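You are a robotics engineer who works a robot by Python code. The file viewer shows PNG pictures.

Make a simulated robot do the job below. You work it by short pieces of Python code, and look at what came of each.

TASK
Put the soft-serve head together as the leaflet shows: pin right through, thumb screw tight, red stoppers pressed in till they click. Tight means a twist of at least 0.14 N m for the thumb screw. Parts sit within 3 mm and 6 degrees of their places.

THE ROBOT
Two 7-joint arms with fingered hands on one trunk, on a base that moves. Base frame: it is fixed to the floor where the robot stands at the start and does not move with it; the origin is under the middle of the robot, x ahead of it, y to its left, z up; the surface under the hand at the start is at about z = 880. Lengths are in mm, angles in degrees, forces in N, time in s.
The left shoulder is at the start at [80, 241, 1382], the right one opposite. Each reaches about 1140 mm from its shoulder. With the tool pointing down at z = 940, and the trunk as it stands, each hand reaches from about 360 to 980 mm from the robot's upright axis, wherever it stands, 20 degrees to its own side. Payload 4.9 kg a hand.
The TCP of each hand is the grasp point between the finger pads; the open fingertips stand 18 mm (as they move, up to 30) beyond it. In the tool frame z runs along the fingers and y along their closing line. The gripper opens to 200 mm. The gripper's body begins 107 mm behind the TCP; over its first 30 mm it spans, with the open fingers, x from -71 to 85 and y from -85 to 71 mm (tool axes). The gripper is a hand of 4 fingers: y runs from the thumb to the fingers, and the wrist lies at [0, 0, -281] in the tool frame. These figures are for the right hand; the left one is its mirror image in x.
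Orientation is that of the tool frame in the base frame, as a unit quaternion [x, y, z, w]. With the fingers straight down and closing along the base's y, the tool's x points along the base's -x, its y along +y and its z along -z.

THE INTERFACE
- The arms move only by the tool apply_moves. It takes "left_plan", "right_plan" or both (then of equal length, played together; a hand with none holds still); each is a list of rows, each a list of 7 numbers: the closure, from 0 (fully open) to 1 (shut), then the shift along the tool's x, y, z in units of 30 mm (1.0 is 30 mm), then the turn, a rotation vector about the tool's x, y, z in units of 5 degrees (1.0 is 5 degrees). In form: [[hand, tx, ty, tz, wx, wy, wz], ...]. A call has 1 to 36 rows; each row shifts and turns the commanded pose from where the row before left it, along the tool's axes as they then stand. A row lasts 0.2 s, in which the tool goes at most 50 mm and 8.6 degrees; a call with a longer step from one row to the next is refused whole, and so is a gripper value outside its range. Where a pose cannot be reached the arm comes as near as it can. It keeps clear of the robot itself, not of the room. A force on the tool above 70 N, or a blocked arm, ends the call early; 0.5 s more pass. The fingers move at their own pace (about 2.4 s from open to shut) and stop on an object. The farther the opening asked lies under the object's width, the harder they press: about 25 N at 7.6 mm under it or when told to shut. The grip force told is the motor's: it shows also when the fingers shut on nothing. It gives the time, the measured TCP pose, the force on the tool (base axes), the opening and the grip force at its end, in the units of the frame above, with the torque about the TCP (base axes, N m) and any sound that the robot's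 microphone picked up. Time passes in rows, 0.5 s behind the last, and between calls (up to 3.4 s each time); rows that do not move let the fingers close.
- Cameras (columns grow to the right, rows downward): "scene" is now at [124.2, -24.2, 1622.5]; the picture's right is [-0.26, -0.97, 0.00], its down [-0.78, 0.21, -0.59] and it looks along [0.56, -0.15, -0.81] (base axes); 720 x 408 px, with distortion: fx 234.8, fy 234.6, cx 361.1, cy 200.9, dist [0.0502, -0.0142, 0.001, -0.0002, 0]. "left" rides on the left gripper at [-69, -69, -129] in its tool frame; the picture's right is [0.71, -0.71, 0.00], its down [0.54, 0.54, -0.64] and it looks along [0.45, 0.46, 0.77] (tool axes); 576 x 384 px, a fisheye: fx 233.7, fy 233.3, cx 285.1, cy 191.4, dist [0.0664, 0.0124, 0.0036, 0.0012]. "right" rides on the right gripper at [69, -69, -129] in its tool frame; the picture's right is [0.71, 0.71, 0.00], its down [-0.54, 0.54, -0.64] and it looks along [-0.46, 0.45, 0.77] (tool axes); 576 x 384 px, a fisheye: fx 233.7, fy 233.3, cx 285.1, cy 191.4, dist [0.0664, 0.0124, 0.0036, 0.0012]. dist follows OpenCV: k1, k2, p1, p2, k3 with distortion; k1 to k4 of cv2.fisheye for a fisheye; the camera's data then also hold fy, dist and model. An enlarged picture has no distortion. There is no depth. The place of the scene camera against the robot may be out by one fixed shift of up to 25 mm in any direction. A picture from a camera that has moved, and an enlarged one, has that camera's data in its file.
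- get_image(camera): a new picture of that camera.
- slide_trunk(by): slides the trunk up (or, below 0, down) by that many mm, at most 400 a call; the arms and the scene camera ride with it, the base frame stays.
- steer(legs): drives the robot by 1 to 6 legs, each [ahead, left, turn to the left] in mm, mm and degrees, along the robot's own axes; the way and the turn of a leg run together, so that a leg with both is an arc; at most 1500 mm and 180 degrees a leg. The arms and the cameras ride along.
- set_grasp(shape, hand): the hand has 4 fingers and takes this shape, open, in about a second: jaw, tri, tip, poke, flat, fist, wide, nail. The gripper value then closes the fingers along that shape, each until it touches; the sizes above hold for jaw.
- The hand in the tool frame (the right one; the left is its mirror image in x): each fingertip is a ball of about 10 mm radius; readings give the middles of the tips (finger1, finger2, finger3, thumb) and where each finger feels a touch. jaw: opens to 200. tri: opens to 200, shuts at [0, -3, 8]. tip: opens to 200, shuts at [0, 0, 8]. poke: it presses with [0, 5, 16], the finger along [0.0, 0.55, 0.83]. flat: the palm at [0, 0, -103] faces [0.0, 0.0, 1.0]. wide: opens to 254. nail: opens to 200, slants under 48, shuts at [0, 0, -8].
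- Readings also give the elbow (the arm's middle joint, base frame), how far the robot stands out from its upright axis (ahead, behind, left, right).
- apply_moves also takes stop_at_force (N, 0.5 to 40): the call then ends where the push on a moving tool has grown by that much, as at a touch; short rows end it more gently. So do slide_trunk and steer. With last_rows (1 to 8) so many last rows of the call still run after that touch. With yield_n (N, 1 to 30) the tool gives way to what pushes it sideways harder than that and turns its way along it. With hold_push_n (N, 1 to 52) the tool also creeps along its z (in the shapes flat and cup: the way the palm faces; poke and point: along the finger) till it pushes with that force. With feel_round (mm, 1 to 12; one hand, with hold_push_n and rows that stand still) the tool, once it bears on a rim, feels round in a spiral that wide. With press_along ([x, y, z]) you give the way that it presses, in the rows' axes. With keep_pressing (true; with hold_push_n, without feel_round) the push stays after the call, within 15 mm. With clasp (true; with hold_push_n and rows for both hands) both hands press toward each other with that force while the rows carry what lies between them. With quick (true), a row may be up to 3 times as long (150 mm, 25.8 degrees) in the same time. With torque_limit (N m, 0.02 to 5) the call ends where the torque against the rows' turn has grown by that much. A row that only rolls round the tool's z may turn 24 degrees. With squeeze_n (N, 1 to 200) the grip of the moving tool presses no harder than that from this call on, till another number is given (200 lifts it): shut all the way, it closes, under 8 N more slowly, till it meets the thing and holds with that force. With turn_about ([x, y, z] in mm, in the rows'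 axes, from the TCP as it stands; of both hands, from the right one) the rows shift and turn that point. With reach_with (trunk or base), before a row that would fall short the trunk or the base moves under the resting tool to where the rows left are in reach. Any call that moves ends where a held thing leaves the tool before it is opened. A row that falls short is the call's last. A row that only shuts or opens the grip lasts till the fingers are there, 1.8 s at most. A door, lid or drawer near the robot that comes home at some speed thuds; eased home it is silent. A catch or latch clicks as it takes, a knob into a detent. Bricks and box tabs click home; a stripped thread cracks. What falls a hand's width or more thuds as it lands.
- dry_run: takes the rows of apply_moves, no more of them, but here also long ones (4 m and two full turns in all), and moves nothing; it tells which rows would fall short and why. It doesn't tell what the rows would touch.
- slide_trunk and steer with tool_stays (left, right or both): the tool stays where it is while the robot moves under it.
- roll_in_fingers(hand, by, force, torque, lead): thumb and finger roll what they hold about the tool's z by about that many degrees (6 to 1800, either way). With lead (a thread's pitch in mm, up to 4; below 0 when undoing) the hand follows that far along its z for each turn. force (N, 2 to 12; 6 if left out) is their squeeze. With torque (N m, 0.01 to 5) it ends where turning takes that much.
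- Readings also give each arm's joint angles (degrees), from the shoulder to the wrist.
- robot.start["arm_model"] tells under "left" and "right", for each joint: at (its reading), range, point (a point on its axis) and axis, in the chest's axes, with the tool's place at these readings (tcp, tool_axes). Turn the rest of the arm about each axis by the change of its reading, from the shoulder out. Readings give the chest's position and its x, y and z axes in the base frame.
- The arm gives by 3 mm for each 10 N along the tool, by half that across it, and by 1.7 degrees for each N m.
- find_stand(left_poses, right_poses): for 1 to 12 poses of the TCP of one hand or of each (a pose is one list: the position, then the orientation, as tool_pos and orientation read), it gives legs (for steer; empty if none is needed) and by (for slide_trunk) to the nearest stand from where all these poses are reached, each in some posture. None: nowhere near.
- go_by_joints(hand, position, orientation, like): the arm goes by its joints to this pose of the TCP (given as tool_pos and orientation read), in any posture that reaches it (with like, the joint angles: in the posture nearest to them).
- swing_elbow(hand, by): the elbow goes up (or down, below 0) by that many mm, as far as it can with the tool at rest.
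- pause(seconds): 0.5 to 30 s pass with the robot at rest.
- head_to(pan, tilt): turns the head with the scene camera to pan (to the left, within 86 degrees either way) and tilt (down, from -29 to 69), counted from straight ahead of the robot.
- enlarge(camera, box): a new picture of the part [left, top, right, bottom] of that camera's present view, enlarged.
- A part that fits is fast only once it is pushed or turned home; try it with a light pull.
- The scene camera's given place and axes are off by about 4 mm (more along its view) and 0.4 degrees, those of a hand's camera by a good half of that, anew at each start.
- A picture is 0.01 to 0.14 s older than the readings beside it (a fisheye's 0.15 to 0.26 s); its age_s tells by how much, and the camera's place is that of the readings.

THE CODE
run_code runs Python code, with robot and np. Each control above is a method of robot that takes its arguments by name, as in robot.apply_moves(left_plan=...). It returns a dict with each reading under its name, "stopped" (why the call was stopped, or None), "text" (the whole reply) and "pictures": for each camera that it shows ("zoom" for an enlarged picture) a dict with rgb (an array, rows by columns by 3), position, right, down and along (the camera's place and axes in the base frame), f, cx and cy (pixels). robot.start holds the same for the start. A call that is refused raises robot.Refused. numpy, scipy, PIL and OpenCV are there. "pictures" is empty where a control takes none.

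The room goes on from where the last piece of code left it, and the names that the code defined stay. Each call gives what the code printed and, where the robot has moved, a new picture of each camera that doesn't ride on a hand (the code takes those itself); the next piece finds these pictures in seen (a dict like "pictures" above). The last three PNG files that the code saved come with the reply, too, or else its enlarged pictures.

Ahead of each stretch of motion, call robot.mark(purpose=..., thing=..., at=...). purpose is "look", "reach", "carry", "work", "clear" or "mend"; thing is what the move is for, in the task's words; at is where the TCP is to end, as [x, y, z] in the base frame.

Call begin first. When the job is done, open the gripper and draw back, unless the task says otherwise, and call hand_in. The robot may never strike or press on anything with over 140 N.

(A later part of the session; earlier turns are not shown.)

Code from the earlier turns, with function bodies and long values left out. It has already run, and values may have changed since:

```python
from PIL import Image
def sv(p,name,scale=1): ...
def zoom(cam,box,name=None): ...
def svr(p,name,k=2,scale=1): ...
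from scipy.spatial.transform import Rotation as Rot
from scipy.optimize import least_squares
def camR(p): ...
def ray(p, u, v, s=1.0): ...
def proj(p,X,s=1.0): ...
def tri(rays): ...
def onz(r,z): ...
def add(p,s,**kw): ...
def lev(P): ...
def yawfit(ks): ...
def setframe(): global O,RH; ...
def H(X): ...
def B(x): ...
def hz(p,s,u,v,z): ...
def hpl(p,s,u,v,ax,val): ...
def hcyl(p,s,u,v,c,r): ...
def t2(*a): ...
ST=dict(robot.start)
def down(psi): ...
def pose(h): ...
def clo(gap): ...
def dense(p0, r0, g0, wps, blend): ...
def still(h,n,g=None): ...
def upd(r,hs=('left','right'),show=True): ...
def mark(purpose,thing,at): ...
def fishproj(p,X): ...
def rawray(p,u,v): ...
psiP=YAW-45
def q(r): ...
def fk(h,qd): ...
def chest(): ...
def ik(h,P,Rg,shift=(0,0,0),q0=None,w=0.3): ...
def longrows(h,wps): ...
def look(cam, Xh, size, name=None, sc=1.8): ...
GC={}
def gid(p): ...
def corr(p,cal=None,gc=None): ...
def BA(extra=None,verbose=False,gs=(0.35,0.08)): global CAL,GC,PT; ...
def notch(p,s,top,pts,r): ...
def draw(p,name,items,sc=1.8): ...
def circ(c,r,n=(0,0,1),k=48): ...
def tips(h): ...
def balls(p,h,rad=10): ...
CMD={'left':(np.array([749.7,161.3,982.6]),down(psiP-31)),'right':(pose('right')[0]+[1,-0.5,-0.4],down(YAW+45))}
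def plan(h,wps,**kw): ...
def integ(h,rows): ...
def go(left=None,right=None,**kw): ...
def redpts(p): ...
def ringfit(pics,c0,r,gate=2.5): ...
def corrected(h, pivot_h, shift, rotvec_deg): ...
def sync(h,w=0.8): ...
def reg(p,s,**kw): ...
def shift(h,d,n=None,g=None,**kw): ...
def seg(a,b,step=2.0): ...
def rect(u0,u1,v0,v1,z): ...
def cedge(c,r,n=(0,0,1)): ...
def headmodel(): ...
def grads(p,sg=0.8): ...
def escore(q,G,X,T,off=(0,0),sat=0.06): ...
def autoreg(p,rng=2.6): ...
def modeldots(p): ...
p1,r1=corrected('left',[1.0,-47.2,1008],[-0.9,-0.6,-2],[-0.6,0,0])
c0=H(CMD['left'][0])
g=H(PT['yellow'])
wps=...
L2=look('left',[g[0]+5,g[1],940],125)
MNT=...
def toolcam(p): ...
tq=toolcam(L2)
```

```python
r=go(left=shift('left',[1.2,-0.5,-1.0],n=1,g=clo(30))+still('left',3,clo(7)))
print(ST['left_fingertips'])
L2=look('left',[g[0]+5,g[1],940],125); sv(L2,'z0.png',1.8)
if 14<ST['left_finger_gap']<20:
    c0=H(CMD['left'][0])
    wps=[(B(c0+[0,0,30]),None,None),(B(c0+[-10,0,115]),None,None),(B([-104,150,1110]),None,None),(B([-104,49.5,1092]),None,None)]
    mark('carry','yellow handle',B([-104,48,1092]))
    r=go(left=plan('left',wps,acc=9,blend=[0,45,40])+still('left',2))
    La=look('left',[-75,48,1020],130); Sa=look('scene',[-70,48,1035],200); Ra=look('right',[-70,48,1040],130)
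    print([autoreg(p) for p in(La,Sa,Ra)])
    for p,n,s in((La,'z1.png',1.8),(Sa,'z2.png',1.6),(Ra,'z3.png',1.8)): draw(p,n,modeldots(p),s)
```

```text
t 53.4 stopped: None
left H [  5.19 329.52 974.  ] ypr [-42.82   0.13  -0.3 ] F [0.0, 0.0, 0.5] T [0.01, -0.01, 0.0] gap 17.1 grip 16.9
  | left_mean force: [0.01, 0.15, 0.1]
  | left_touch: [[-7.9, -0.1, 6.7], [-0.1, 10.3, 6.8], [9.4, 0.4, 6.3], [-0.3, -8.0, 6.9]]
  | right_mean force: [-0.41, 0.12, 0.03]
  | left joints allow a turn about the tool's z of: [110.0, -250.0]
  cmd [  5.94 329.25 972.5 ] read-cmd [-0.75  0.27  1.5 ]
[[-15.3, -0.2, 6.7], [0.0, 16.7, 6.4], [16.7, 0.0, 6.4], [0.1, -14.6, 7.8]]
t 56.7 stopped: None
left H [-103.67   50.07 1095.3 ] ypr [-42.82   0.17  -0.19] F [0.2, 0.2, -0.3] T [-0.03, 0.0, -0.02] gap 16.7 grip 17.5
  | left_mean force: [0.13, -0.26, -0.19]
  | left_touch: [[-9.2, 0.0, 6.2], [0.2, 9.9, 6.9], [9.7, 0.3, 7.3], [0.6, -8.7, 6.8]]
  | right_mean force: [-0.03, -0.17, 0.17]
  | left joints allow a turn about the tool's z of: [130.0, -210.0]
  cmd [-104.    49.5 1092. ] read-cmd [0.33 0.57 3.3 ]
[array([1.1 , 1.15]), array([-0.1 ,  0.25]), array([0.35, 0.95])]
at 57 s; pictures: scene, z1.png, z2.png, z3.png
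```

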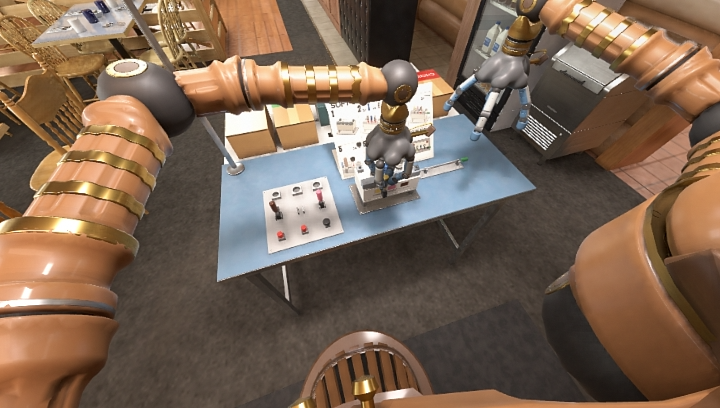

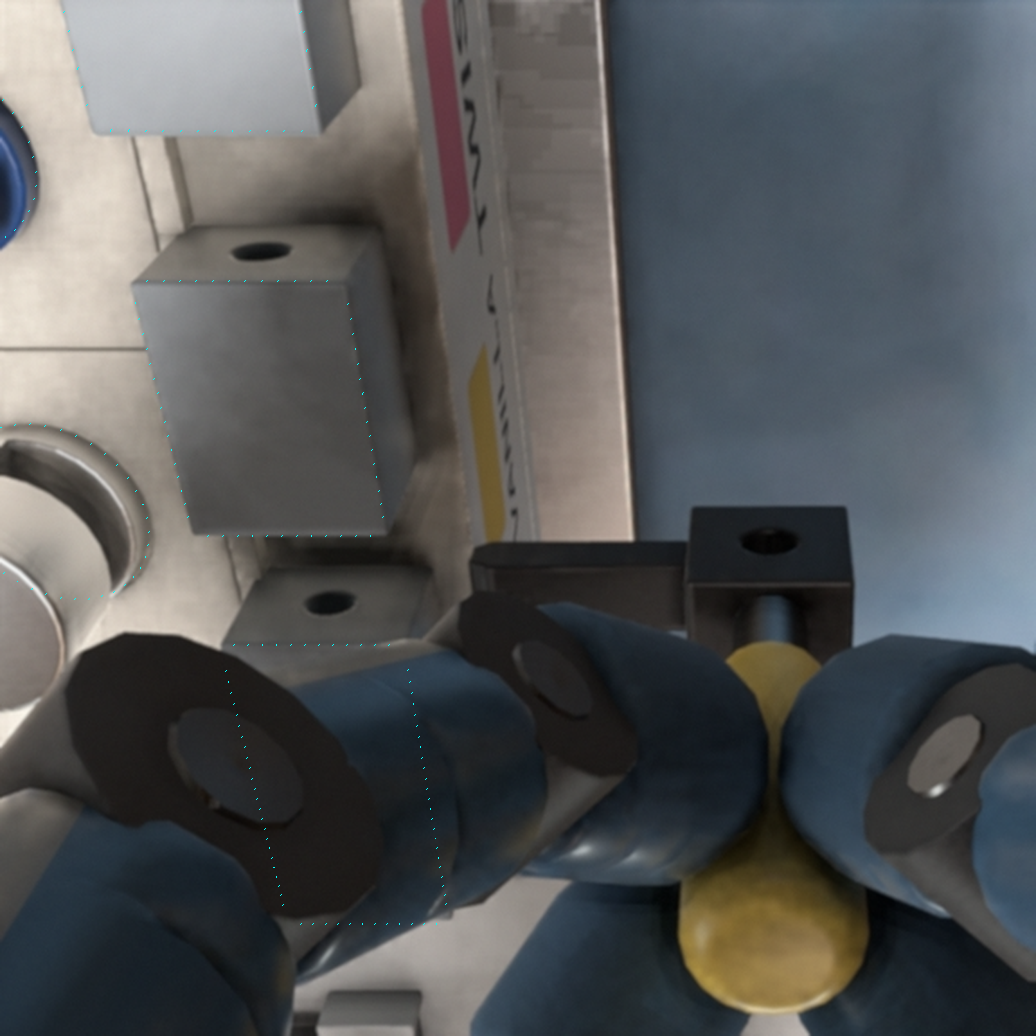

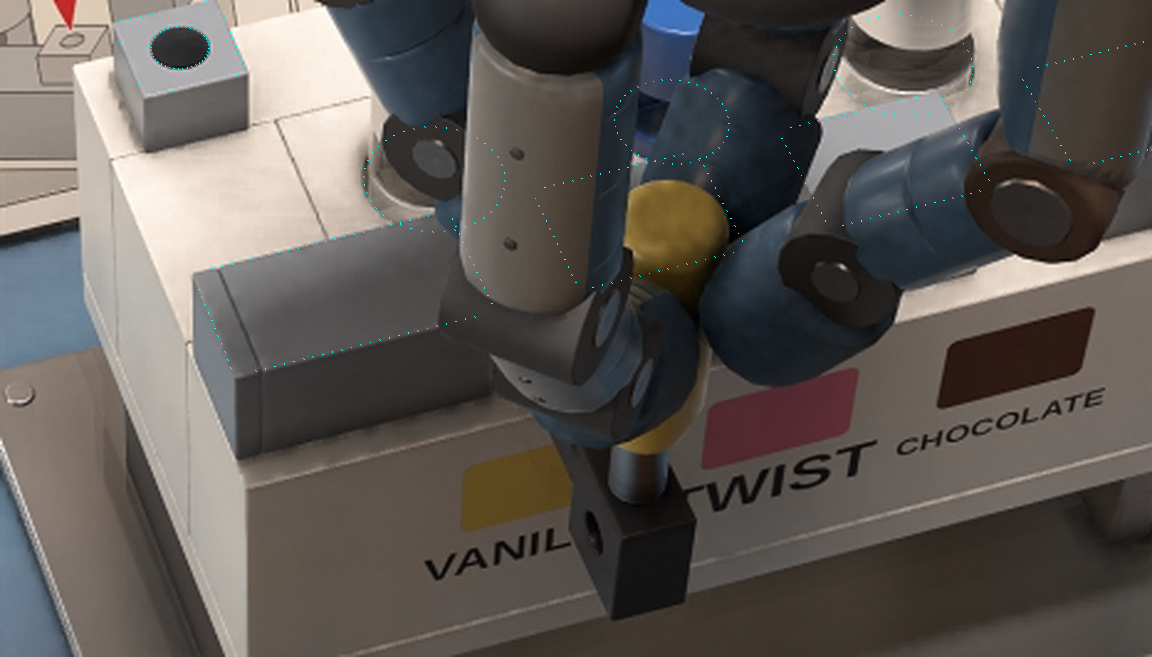

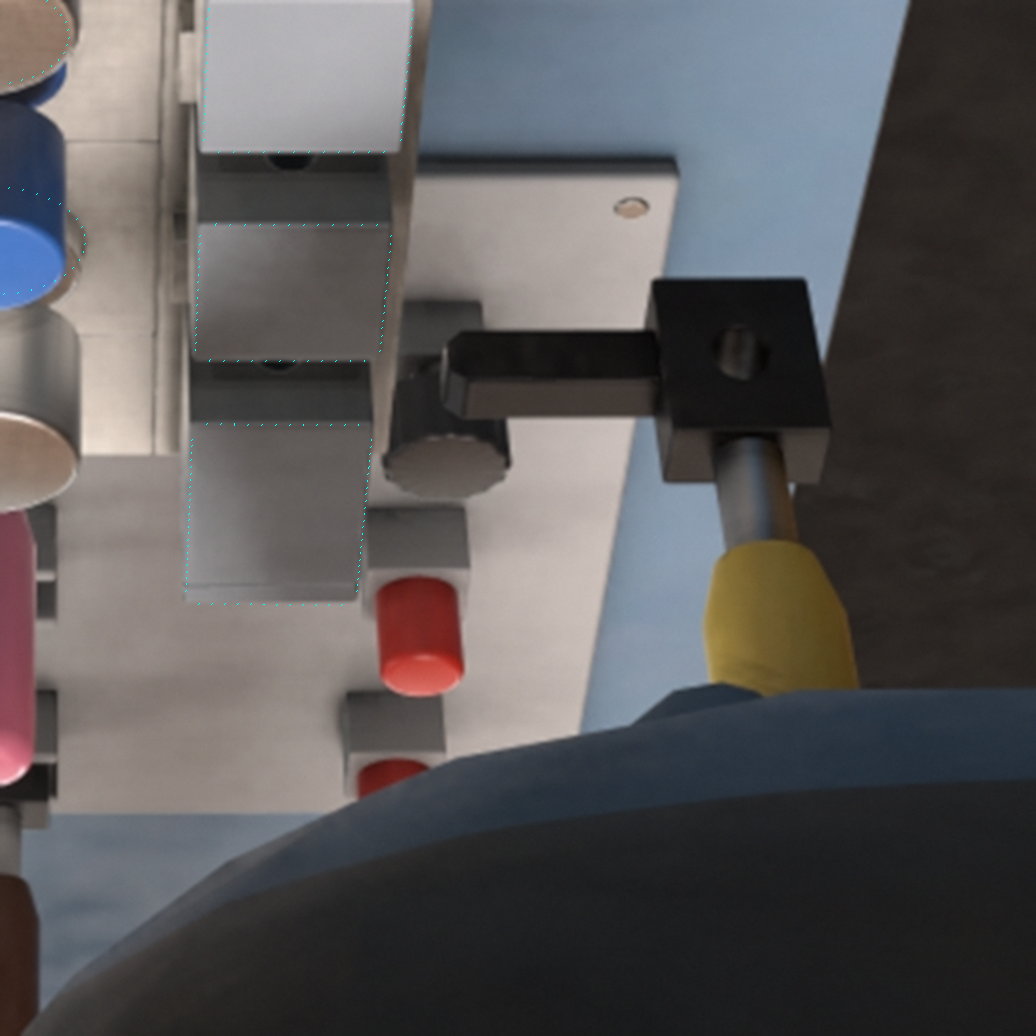

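```python
HD=dict(a=10.7,b=6.6,zt=12.0,zb=12.0,tw=4.4,tz=3.9,tl=39.0)
def hpts(D):
    a,b,zt,zb,tw,tz,tl=[D[k] for k in('a','b','zt','zb','tw','tz','tl')]
    return dict(bbr=(a,-b,-zb),bfr=(-a,-b,-zb),tbr=(a,-b,zt),tfr=(-a,-b,zt),tfl=(-a,b,zt),tbl=(a,b,zt),bfl=(-a,b,-zb),holeR=(0,-b,0),holeL=(0,b,0),
       ttr=(tl,-tw,tz),ttl=(tl,tw,tz),tbo=(tl,-tw,-tz),top=(0,0,78.5))
def hfit(ob,x0,free=False):
    ks=list(HD)
    def res(x):
        D=dict(zip(ks,x[6:])) if free else HD; M=hpts(D); Rr=Rot.from_rotvec(np.radians(x[3:6])); r=[x[3:6]/3]
        for p,s,d in ob:
            X=B(x[:3]+Rr.apply([M[k] for k in d])); r.append(((proj(corr(p),X,s)-np.array(list(d.values())))/2).ravel())
        return np.concatenate(r)
    o=least_squares(res,np.r_[x0,0,0,0,[HD[k] for k in ks] if free else []],loss='soft_l1')
    if free: HD.update(dict(zip(ks,o.x[6:]))); print(HD)
    print('hub',o.x[:3],'rot(u,v,z)',o.x[3:6],'rms px',2*np.sqrt(np.mean(o.fun**2)).round(2)); return o.x[:6]
x=hfit([(La,1.8,dict(bbr=(692,507),bfr=(846,507),tbr=(688,586),tfr=(853,586),holeR=(769,540),ttr=(487,565),tbo=(487,543))),
 (Ra,1.8,dict(bbr=(653,280),bfr=(805,280),tbr=(667,429),tfr=(830,428),tfl=(822,481),tbl=(665,481),holeR=(740,352),ttr=(467,379),ttl=(465,417),tbo=(463,331))),
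 (Sa,1.6,dict(tfr=(695,518),tfl=(622,535),bfl=(613,619),bfr=(684,600),holeL=(594,531)))],[-104,50,1018],True)
print('top',t2((La,1.8,773,955),(Sa,1.6,675,217)))
print('lug holes',hpl(La,1.8,261,251,1,8.1),hpl(La,1.8,329,602,1,56.1),'stop',hz(La,1.8,176,137,1001),hz(La,1.8,166,137,1005.5),hz(La,1.8,193,226,1001),hz(La,1.8,180,229,1005.5))
print('tip',hpl(Ra,1.8,443,372,1,x[1]))
```

```text
{'a': np.float64(10.637849295191762), 'b': np.float64(6.480689556412554), 'zt': np.float64(12.086859699338847), 'zb': np.float64(10.99247626416645), 'tw': np.float64(4.904722251741135), 'tz': np.float64(3.5278421297003764), 'tl': np.float64(37.6185212755643)}
hub [-103.41   49.05 1021.65] rot(u,v,z) [0.05 0.23 0.33] rms px 1.72
top (array([-103.71,   47.84, 1101.28]), [0.21, 0.21])
lug holes [ -40.88    8.1  1013.52] [ -40.6    56.1  1012.51] stop [ -29.3    -1.84 1001.  ] [ -29.57   -2.86 1005.5 ] [ -29.01    8.66 1001.  ] [ -28.79    7.78 1005.5 ]
tip [ -62.98   49.05 1021.13]
at 57 s; pictures: none, as the robot has not moved
```

```python
c0=H(CMD['left'][0]); d=np.array([0,48.1-x[1],1014.6-x[2]])
p1,r1=corrected('left',x[:3],d+[4,0,0],[0,-0.2,-0.3])
mark('carry','yellow handle',p1+RH@[58,0,0])
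r=go(left=plan('left',[(p1,r1,None),(p1+RH@[32,0,0],None,None)],vmax=9,acc=4,blend=4)+still('left',1))
def hedges(x):
    a,b,zt,zb,tw,tz,tl=[HD[k] for k in('a','b','zt','zb','tw','tz','tl')]
    Rr=Rot.from_rotvec(np.radians(x[3:6])); f=lambda P: x[:3]+Rr.apply(P)
    Ls=[[(a,-b,-zb),(-a,-b,-zb)],[(a,-b,zt),(-a,-b,zt)],[(a,-b,-zb),(a,-b,zt)],[(-a,-b,-zb),(-a,-b,zt)],[(-a,-b,zt),(-a,b,zt)],[(-a,b,zt),(a,b,zt)],[(-a,b,zt),(-a,b,-zb)],[(-a,b,-zb),(-a,-b,-zb)],[(a,-tw,tz),(tl,-tw,tz)],[(a,tw,tz),(tl,tw,tz)],[(a,-tw,-tz),(tl,-tw,-tz)]]
    return [(B(f(l)),'lime') for l in Ls]+[(circ(B(f([0,-b,0])),3.8,RH@[0,1,0]),'lime')]
def three(c,sz=(110,170,110),model=None):
    global La,Sa,Ra
    La=look('left',c,sz[0]); Sa=look('scene',np.array(c)+[0,0,10],sz[1]); Ra=look('right',np.array(c)+[0,0,10],sz[2])
    print([autoreg(p) for p in(La,Sa,Ra)])
    for p,n,s in((La,'z1.png',1.8),(Sa,'z2.png',1.6),(Ra,'z3.png',1.8)): draw(p,n,modeldots(p)+(model or []),s)
xe=np.array([x[0]+36,48.1,1014.6,0,0,0])
three([-55,48,1018],model=hedges(xe))
```

```text
t 58.6 stopped: None
left H [ -67.6    45.96 1085.4 ] ypr [-42.71  -0.21   0.08] F [-0.9, 0.1, -0.6] T [0.0, -0.05, -0.02] gap 16.7 grip 17.7
  | left_touch: [[-8.9, 0.2, 7.1], [0.3, 9.9, 7.1], [9.7, 0.1, 6.4], [0.6, -9.2, 7.8]]
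  | left joints allow a turn about the tool's z of: [120.0, -220.0]
  cmd [ -68.25   48.55 1084.95] read-cmd [ 0.65 -2.59  0.45]
[array([0.55, 1.75]), array([0. , 0.3]), array([0.15, 0.6 ])]
at 59 s; pictures: scene, z1.png, z2.png, z3.png
```

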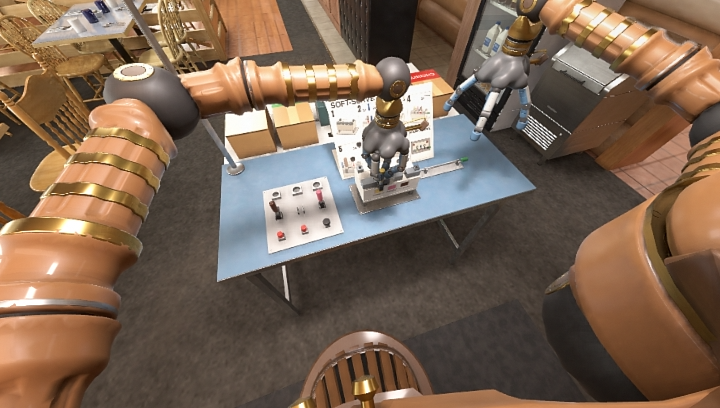

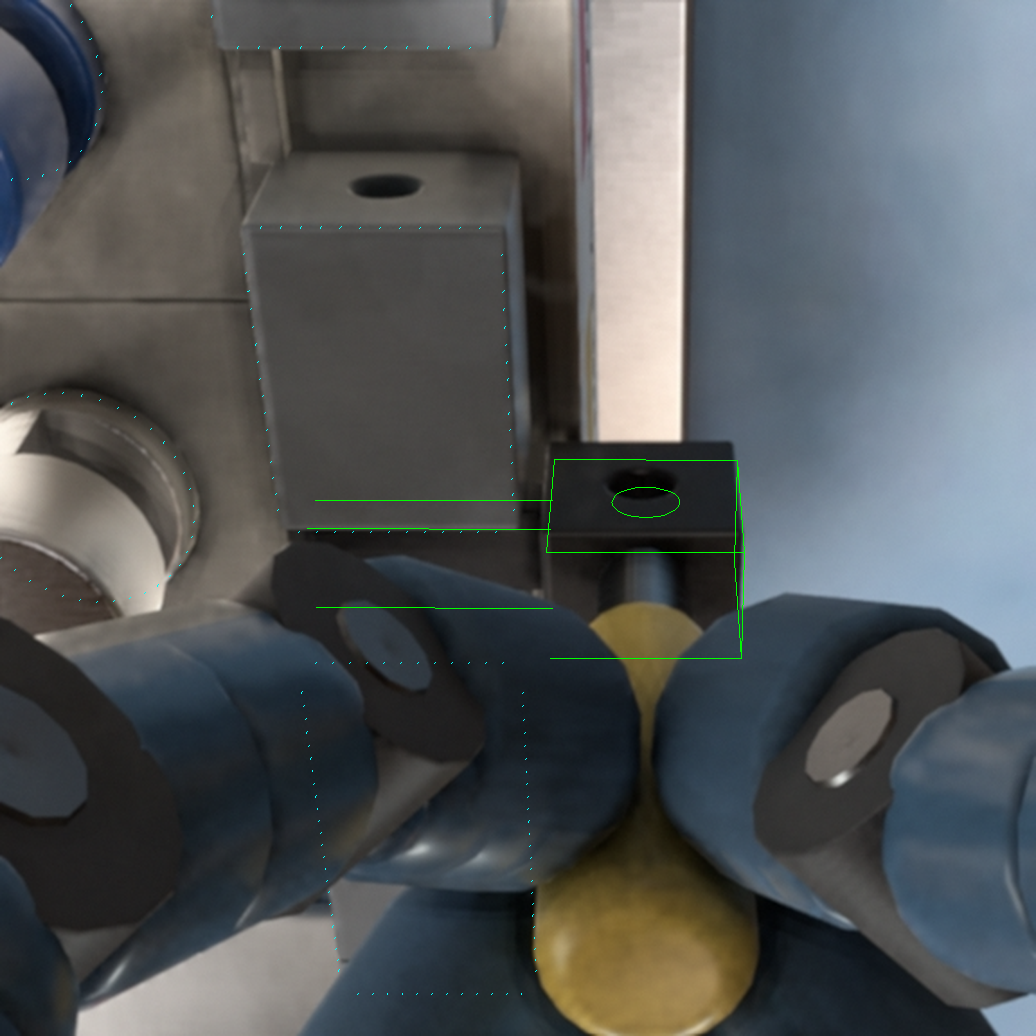

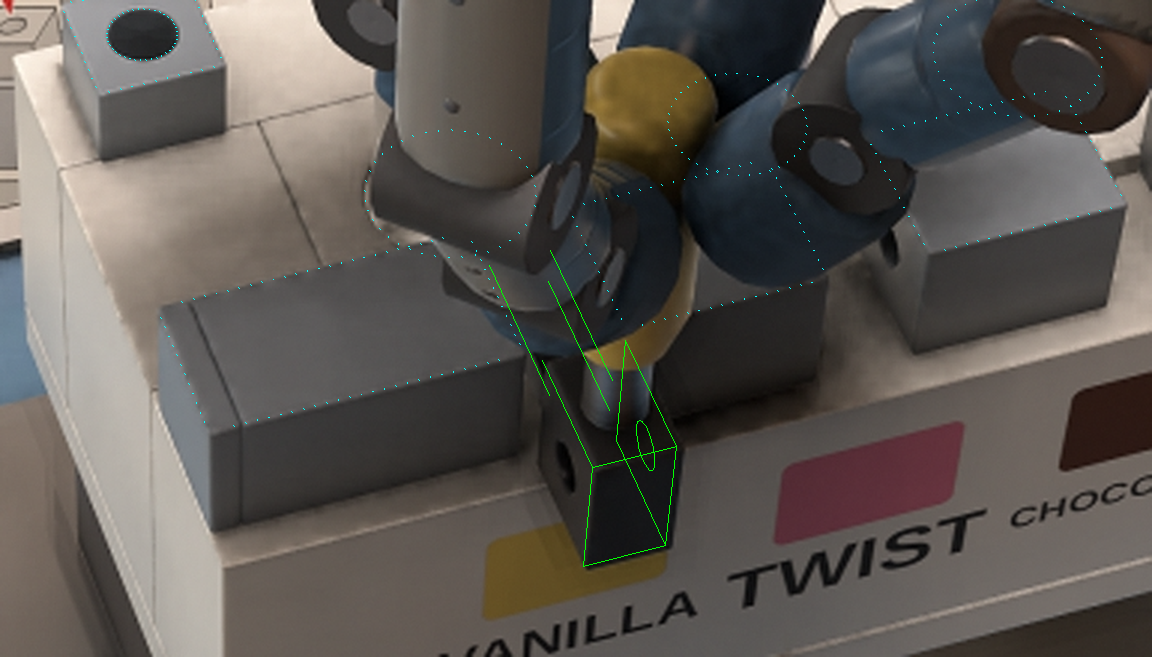

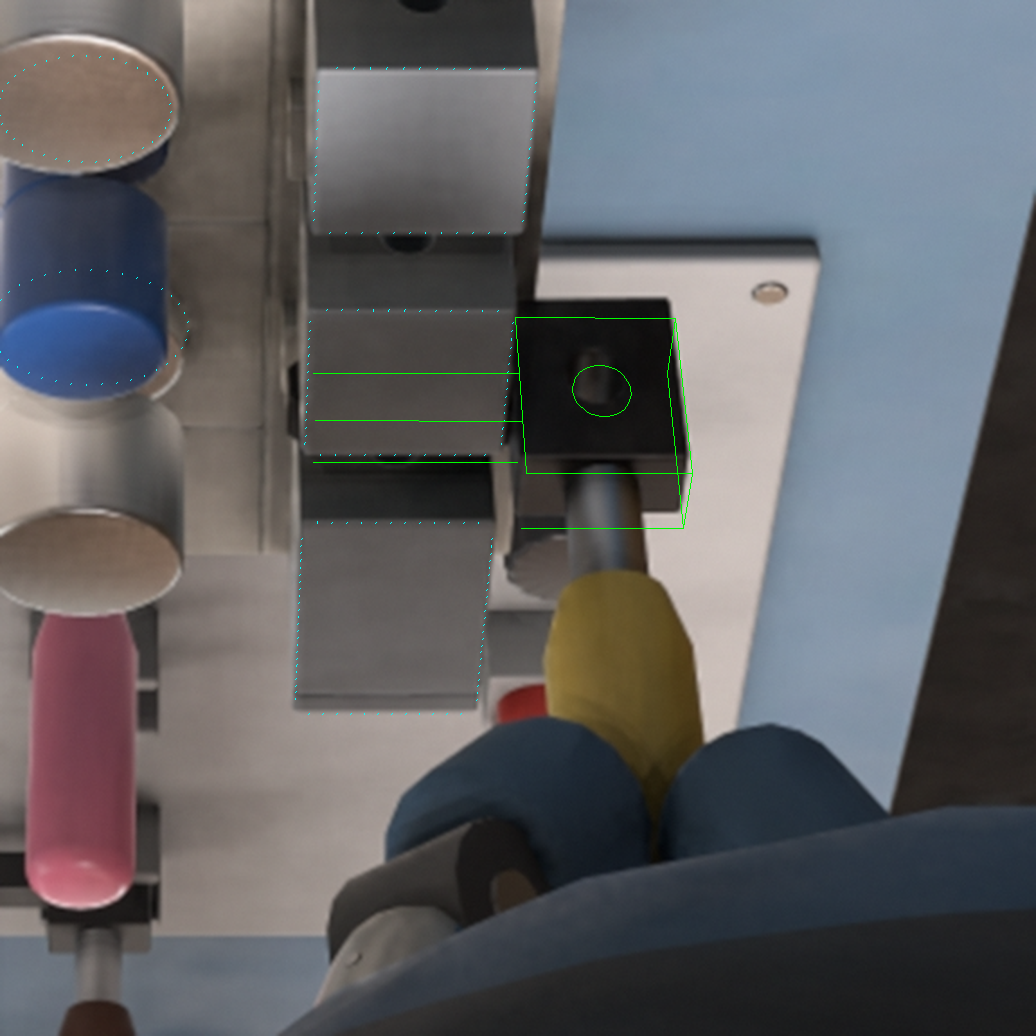

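```python
x=hfit([(La,1.8,dict(bbr=(551,442),bfr=(734,442),tbr=(544,534),tfr=(741,534),holeR=(641,484))),
 (Ra,1.8,dict(bfr=(669,299),tfr=(685,455),tfl=(678,511),holeR=(595,375))),
 (Sa,1.6,dict(bfl=(588,570),bfr=(672,549),holeL=(564,465),tfr=(681,452)))],xe[:3])
print(H(pose('left')[0])-x[:3], ST['chest position'])
for p,n,s in((La,'z1.png',1.8),(Sa,'z2.png',1.6)): draw(p,n,hedges(x),s)
```

```text
hub [ -66.8    46.9  1012.62] rot(u,v,z) [-0.32 -0.42 -0.53] rms px 1.68
[-0.8  -0.94 72.78] [7.1, -4.1, 1394.3]
at 59 s; pictures: z1.png, z2.png
```

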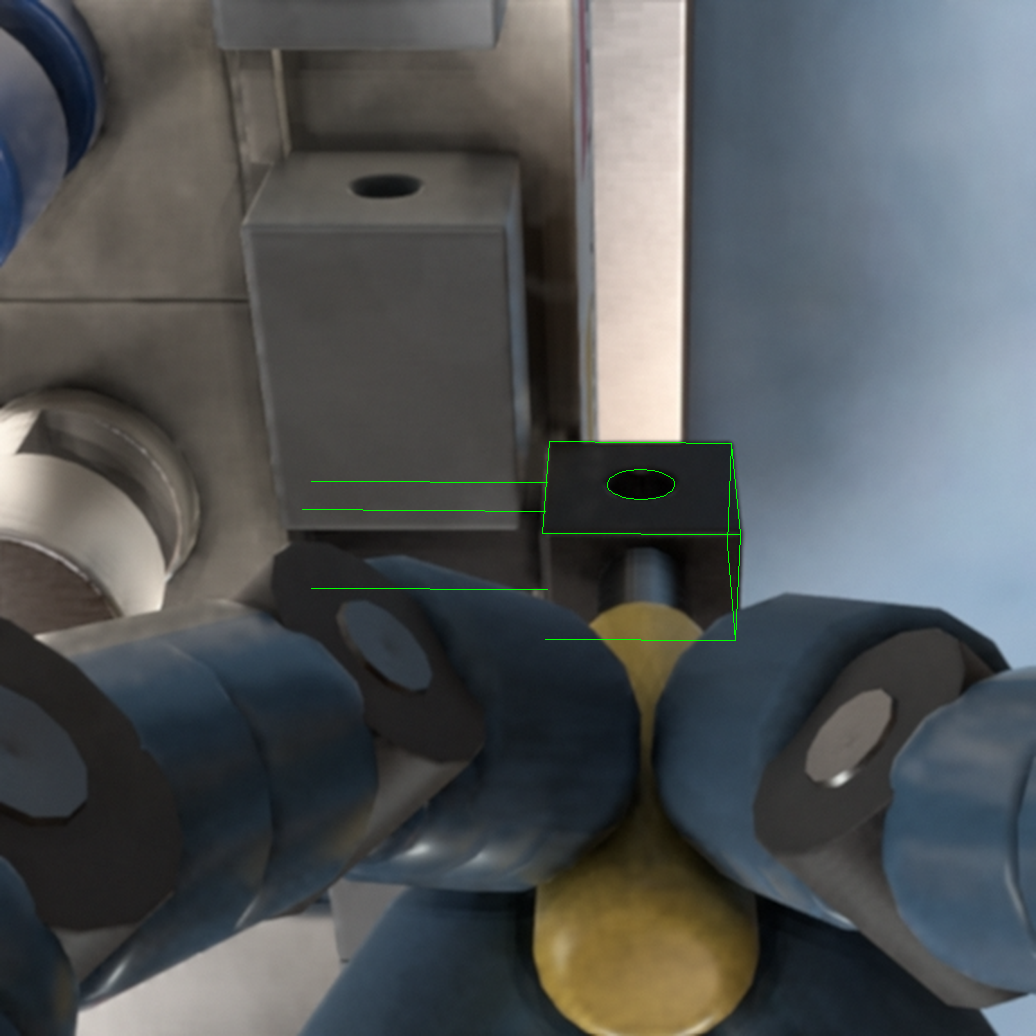

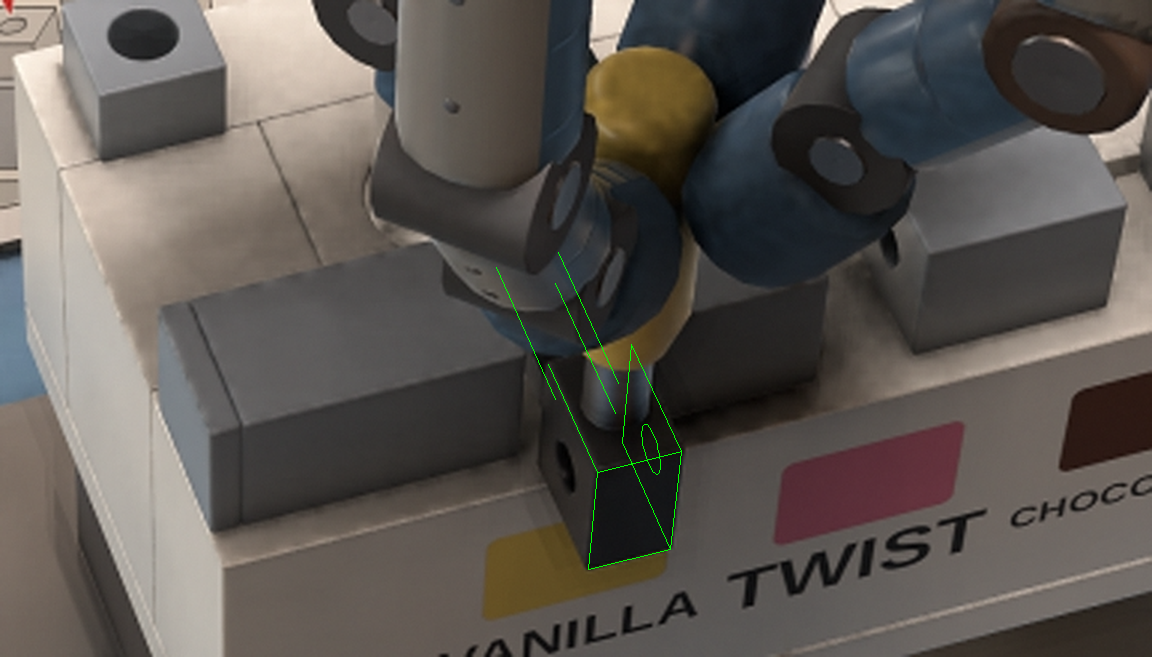

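```python
p0=CMD['left'][0]; p1=p0+RH@[1,1.2,1.2]; p2=p1+RH@[25.2,0,0]
r=go(left=plan('left',[(p1,None,None)],n=1)+plan('left',[(p2,None,None)],start=(p1,CMD['left'][1]),vmax=4.5,acc=3,vend=1.5)+still('left',2),stop_at_force=2.5)
xe=np.array([-40.8,48.1,1013.5,0,0,0])
three([-35,48,1018],model=hedges(xe))
```

```text
t 60.0 stopped: stopped in row 5 (left hand): the force on the tool changed by as much as was asked; the commanded pose now lies on the row's line, as far along as the tool got
left H [ -61.52   48.02 1087.  ] ypr [-42.71  -0.11   0.04] F [-2.1, 0.0, 0.6] T [-0.02, 0.11, 0.01] gap 17.6 grip 22.5
  | left_touch: [[-9.1, -0.4, 7.8], [0.3, 9.7, 6.4], [9.6, -0.4, 8.2], [0.3, -7.3, 6.8]]
  | left joints allow a turn about the tool's z of: [120.0, -220.0]
  | stopped in row 5 (left hand): the force on the tool changed by as much as was asked; the commanded pose now lies on the row's line, as far along as the tool got
  resync; planned end [ -42.05   49.75 1086.15]
  cmd [ -61.52   48.02 1087.  ] read-cmd [0. 0. 0.]
[array([1.25, 2.4 ]), array([0.05, 0.2 ]), array([0.2 , 0.75])]
at 60 s; pictures: scene, z1.png, z2.png, z3.png
```

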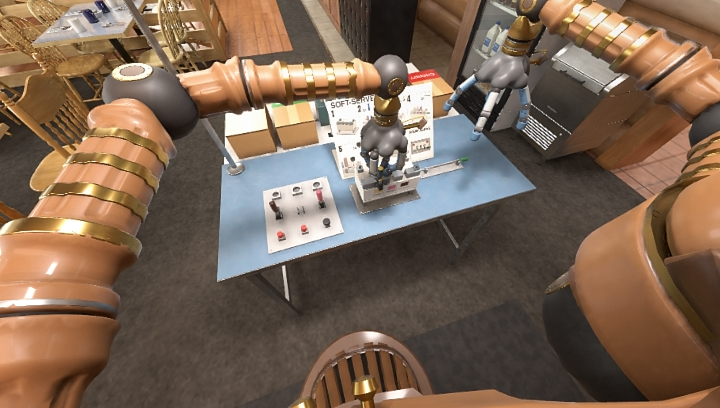

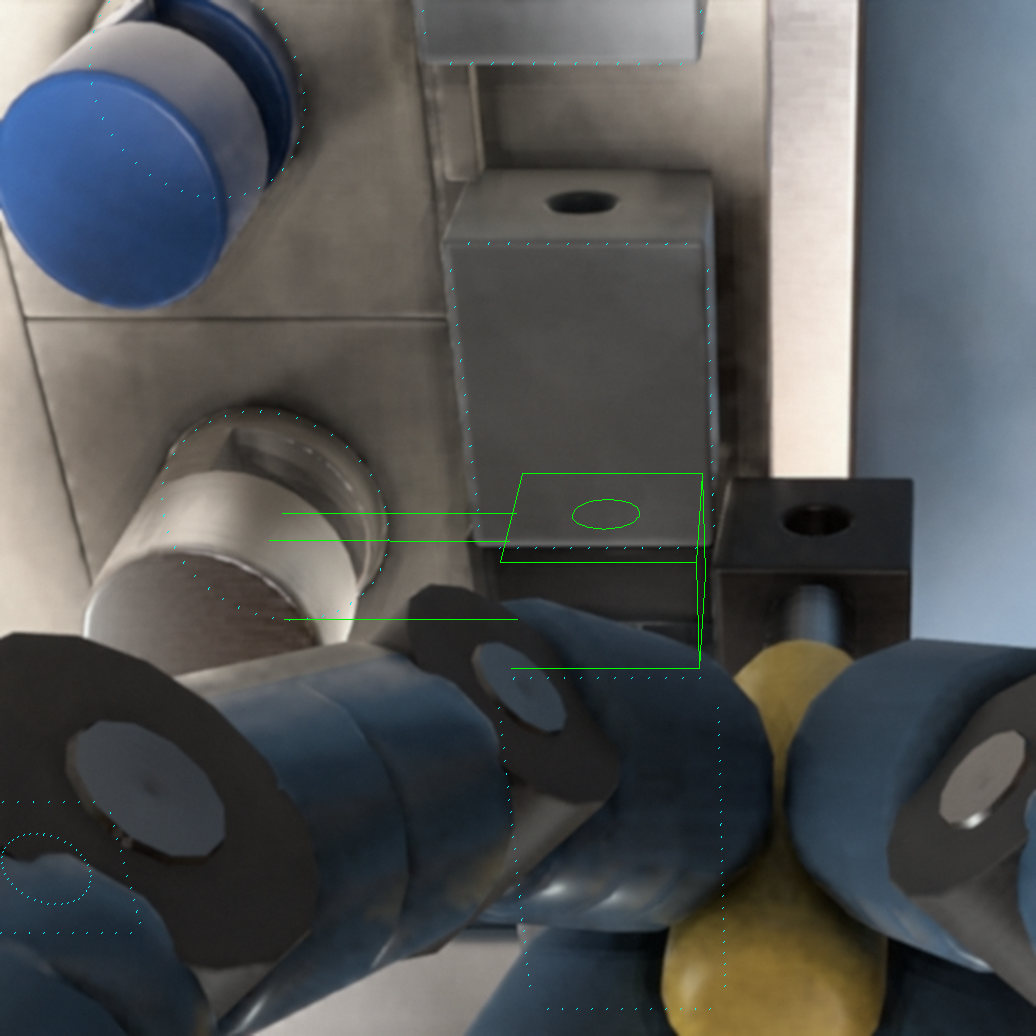

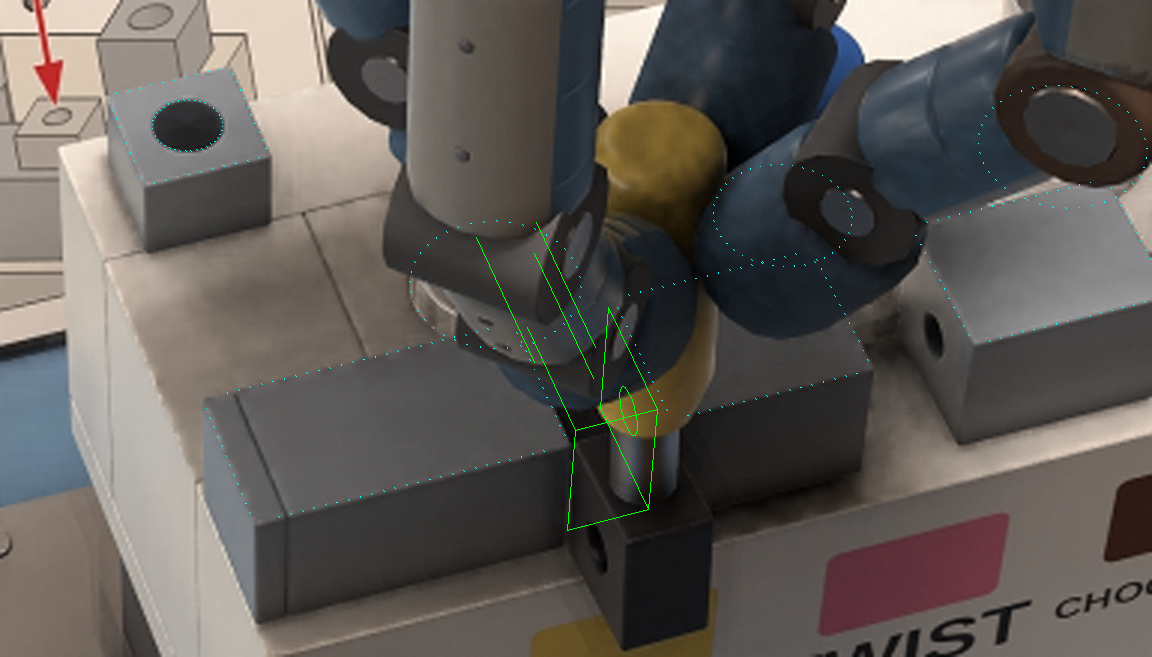

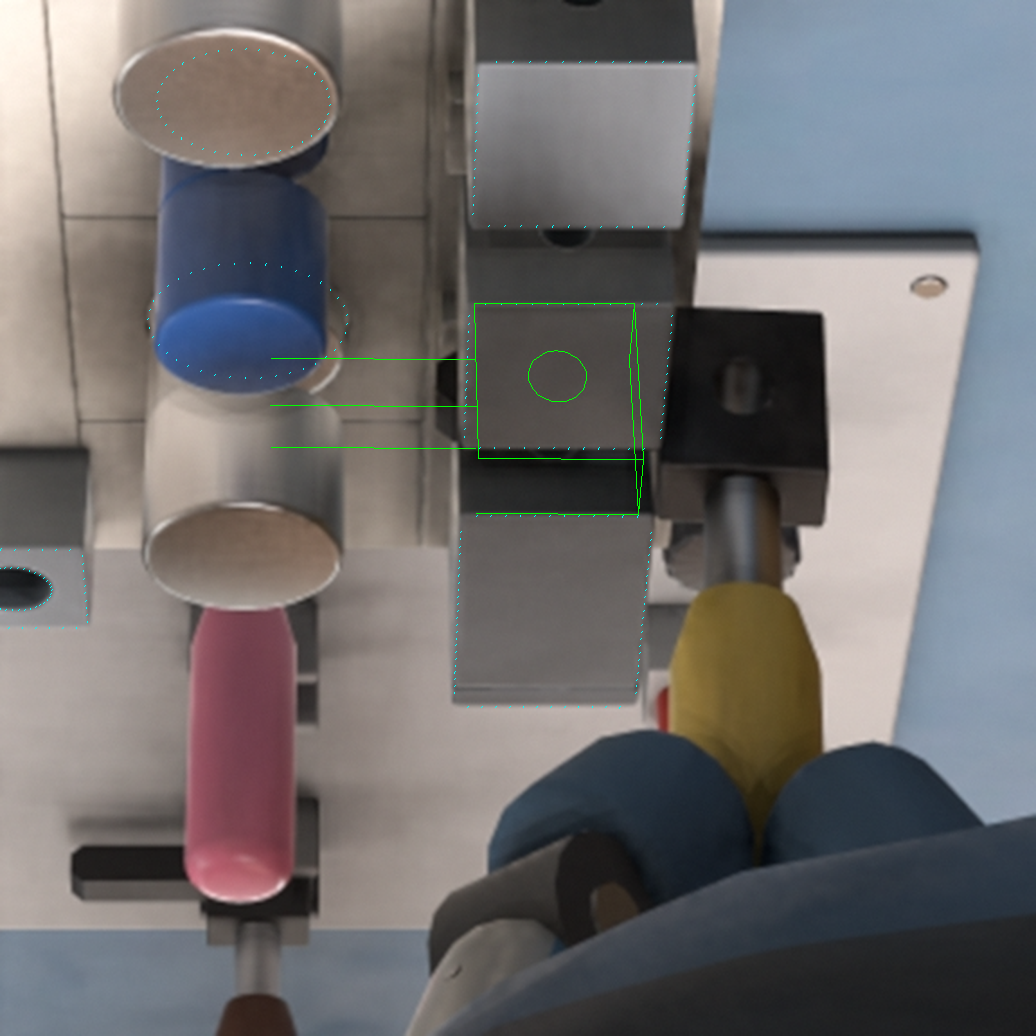

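```python
ob=[(La,1.8,dict(bbr=(731,479),bfr=(912,480),tbr=(716,571),tfr=(910,572),holeR=(816,520))),
 (Ra,1.8,dict(bbr=(675,308),bfr=(822,313),tbr=(665,464),tfr=(829,470),tfl=(822,525),holeR=(741,386))),
 (Sa,1.6,dict(tfr=(710,516),tfl=(626,539),bfl=(623,651),bfr=(705,627),holeL=(597,548)))]
HD0=dict(HD); x=hfit(ob,[-64,48,1014]); x2=hfit(ob,[-64,48,1014],True); HD.update(HD0)
Sb=look('scene',[-58,48,1015],70); autoreg(Sb); draw(Sb,'z2.png',hedges(x)+modeldots(Sb),1.6)
im=np.asarray(Sb['rgb']).astype(float); Image.fromarray((255*(im/255)**0.55).astype(np.uint8)).resize((1152,657),Image.LANCZOS).save('z1.png')
Lb=look('left',[-58,48,1020],45); im=np.asarray(Lb['rgb']).astype(float); Image.fromarray((255*(im/255)**0.55).astype(np.uint8)).resize((1036,1036),Image.LANCZOS).save('z3.png')
```

```text
hub [ -64.99   48.65 1014.2 ] rot(u,v,z) [-0.44  3.3   1.14] rms px 3.22
{'a': np.float64(10.545368519243164), 'b': np.float64(6.609939457298207), 'zt': np.float64(12.003521575015206), 'zb': np.float64(11.385878481012334), 'tw': np.float64(4.904722251741135), 'tz': np.float64(3.5278421297003764), 'tl': np.float64(37.6185212755643)}
hub [ -65.04   48.74 1014.44] rot(u,v,z) [-0.14  3.48  1.52] rms px 3.0
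at 60 s; pictures: z2.png, z1.png, z3.png
```

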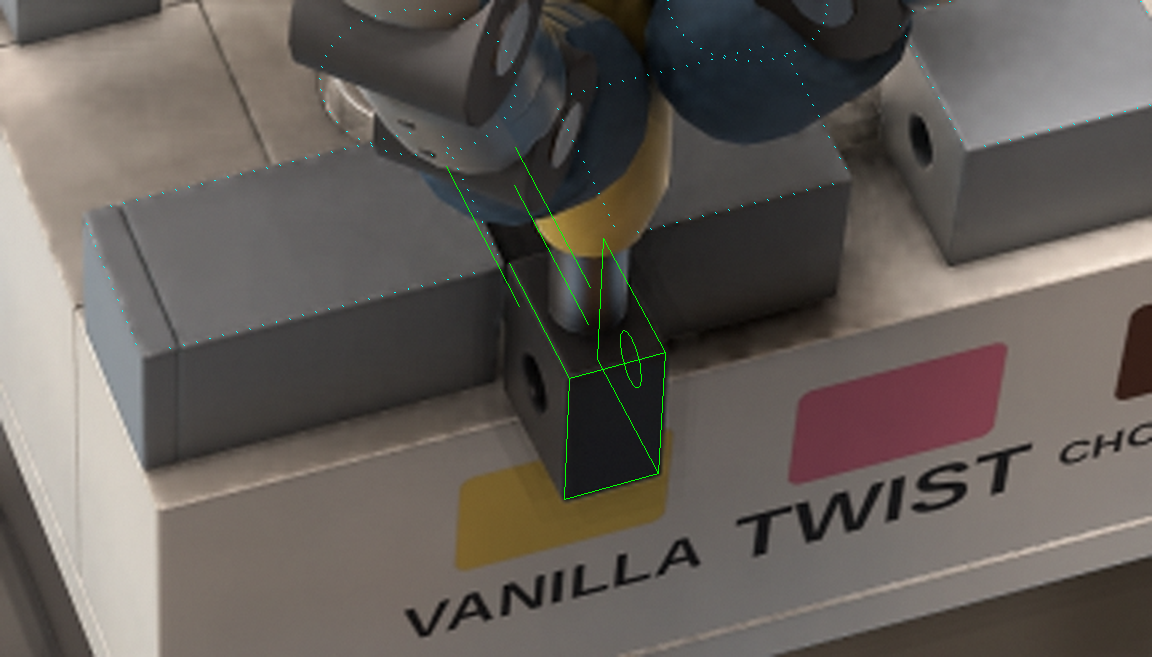

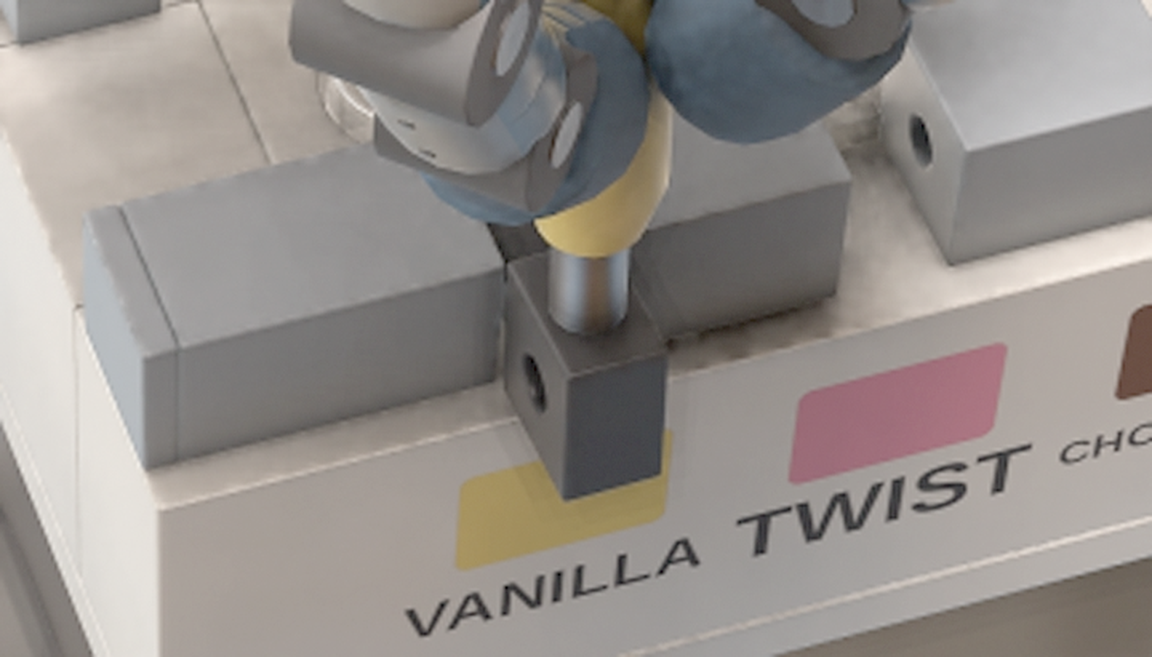

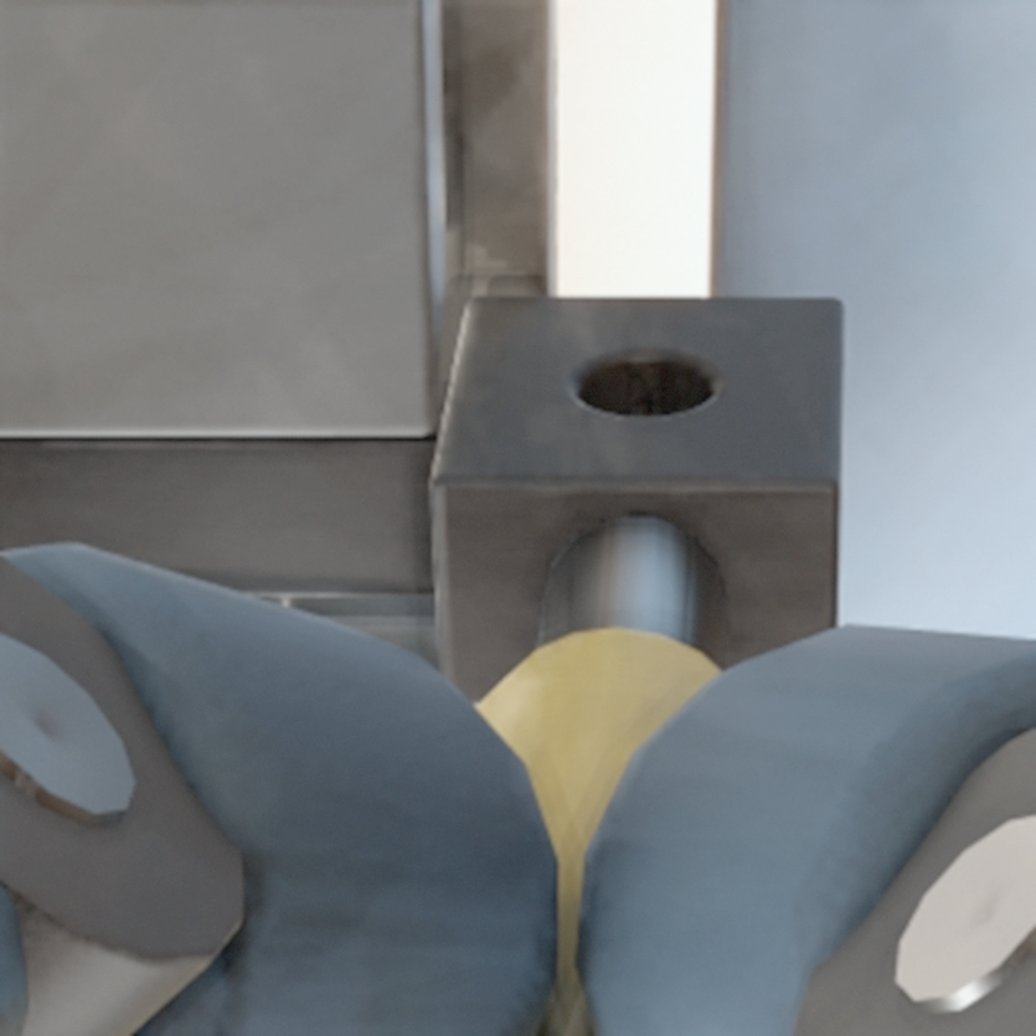

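```python
CMD['left']=(B([-61.8,49.75,1086.15]),CMD['left'][1])
mark('mend','yellow handle',B([-64,47.2,1087]))
r=go(left=shift('left',[-2.2,-0.9,0],n=2)+still('left',1))
def gam(p,name,items=None,sc=1.8,g=0.6):
    q=dict(p); q['rgb']=(255*(np.asarray(p['rgb']).astype(float)/255)**g).astype(np.uint8); draw(q,name,items or [],sc)
def three(c,sz=(90,110,90),model=None,regc=None):
    global La,Sa,Ra
    out=[]
    for cam,s,dz in(('left',sz[0],0),('scene',sz[1],6),('right',sz[2],6)):
        w=look(cam,regc if regc is not None else [-25,c[1],1015],150 if cam!='scene' else 230); out.append(autoreg(w,3.4))
    La=look('left',c,sz[0]); Sa=look('scene',np.array(c)+[0,0,6],sz[1]); Ra=look('right',np.array(c)+[0,0,6],sz[2])
    print(out,[gid(p) in GC for p in(La,Sa,Ra)])
    for p,n,s in((La,'z1.png',1.8),(Sa,'z2.png',1.6),(Ra,'z3.png',1.8)): gam(p,n,modeldots(p)+(model or []),s)
three([-55,48,1018])
```

```text
t 60.7 stopped: None
left H [ -62.32   47.85 1086.6 ] ypr [-42.71  -0.32   0.13] F [0.1, 1.2, -0.7] T [0.01, -0.02, 0.02] gap 17.3 grip 18.0
  | left_touch: [[-7.6, 0.1, 7.0], [0.0, 10.0, 6.8], [8.9, -0.3, 6.5], [0.6, -8.3, 6.7]]
  | left joints allow a turn about the tool's z of: [120.0, -220.0]
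  cmd [ -64.     48.85 1086.15] read-cmd [ 1.68 -1.    0.45]
[array([ 0.45, -0.5 ]), array([0.05, 0.25]), array([0.35, 0.65])] [True, True, True]
at 61 s; pictures: scene, z1.png, z2.png, z3.png
```

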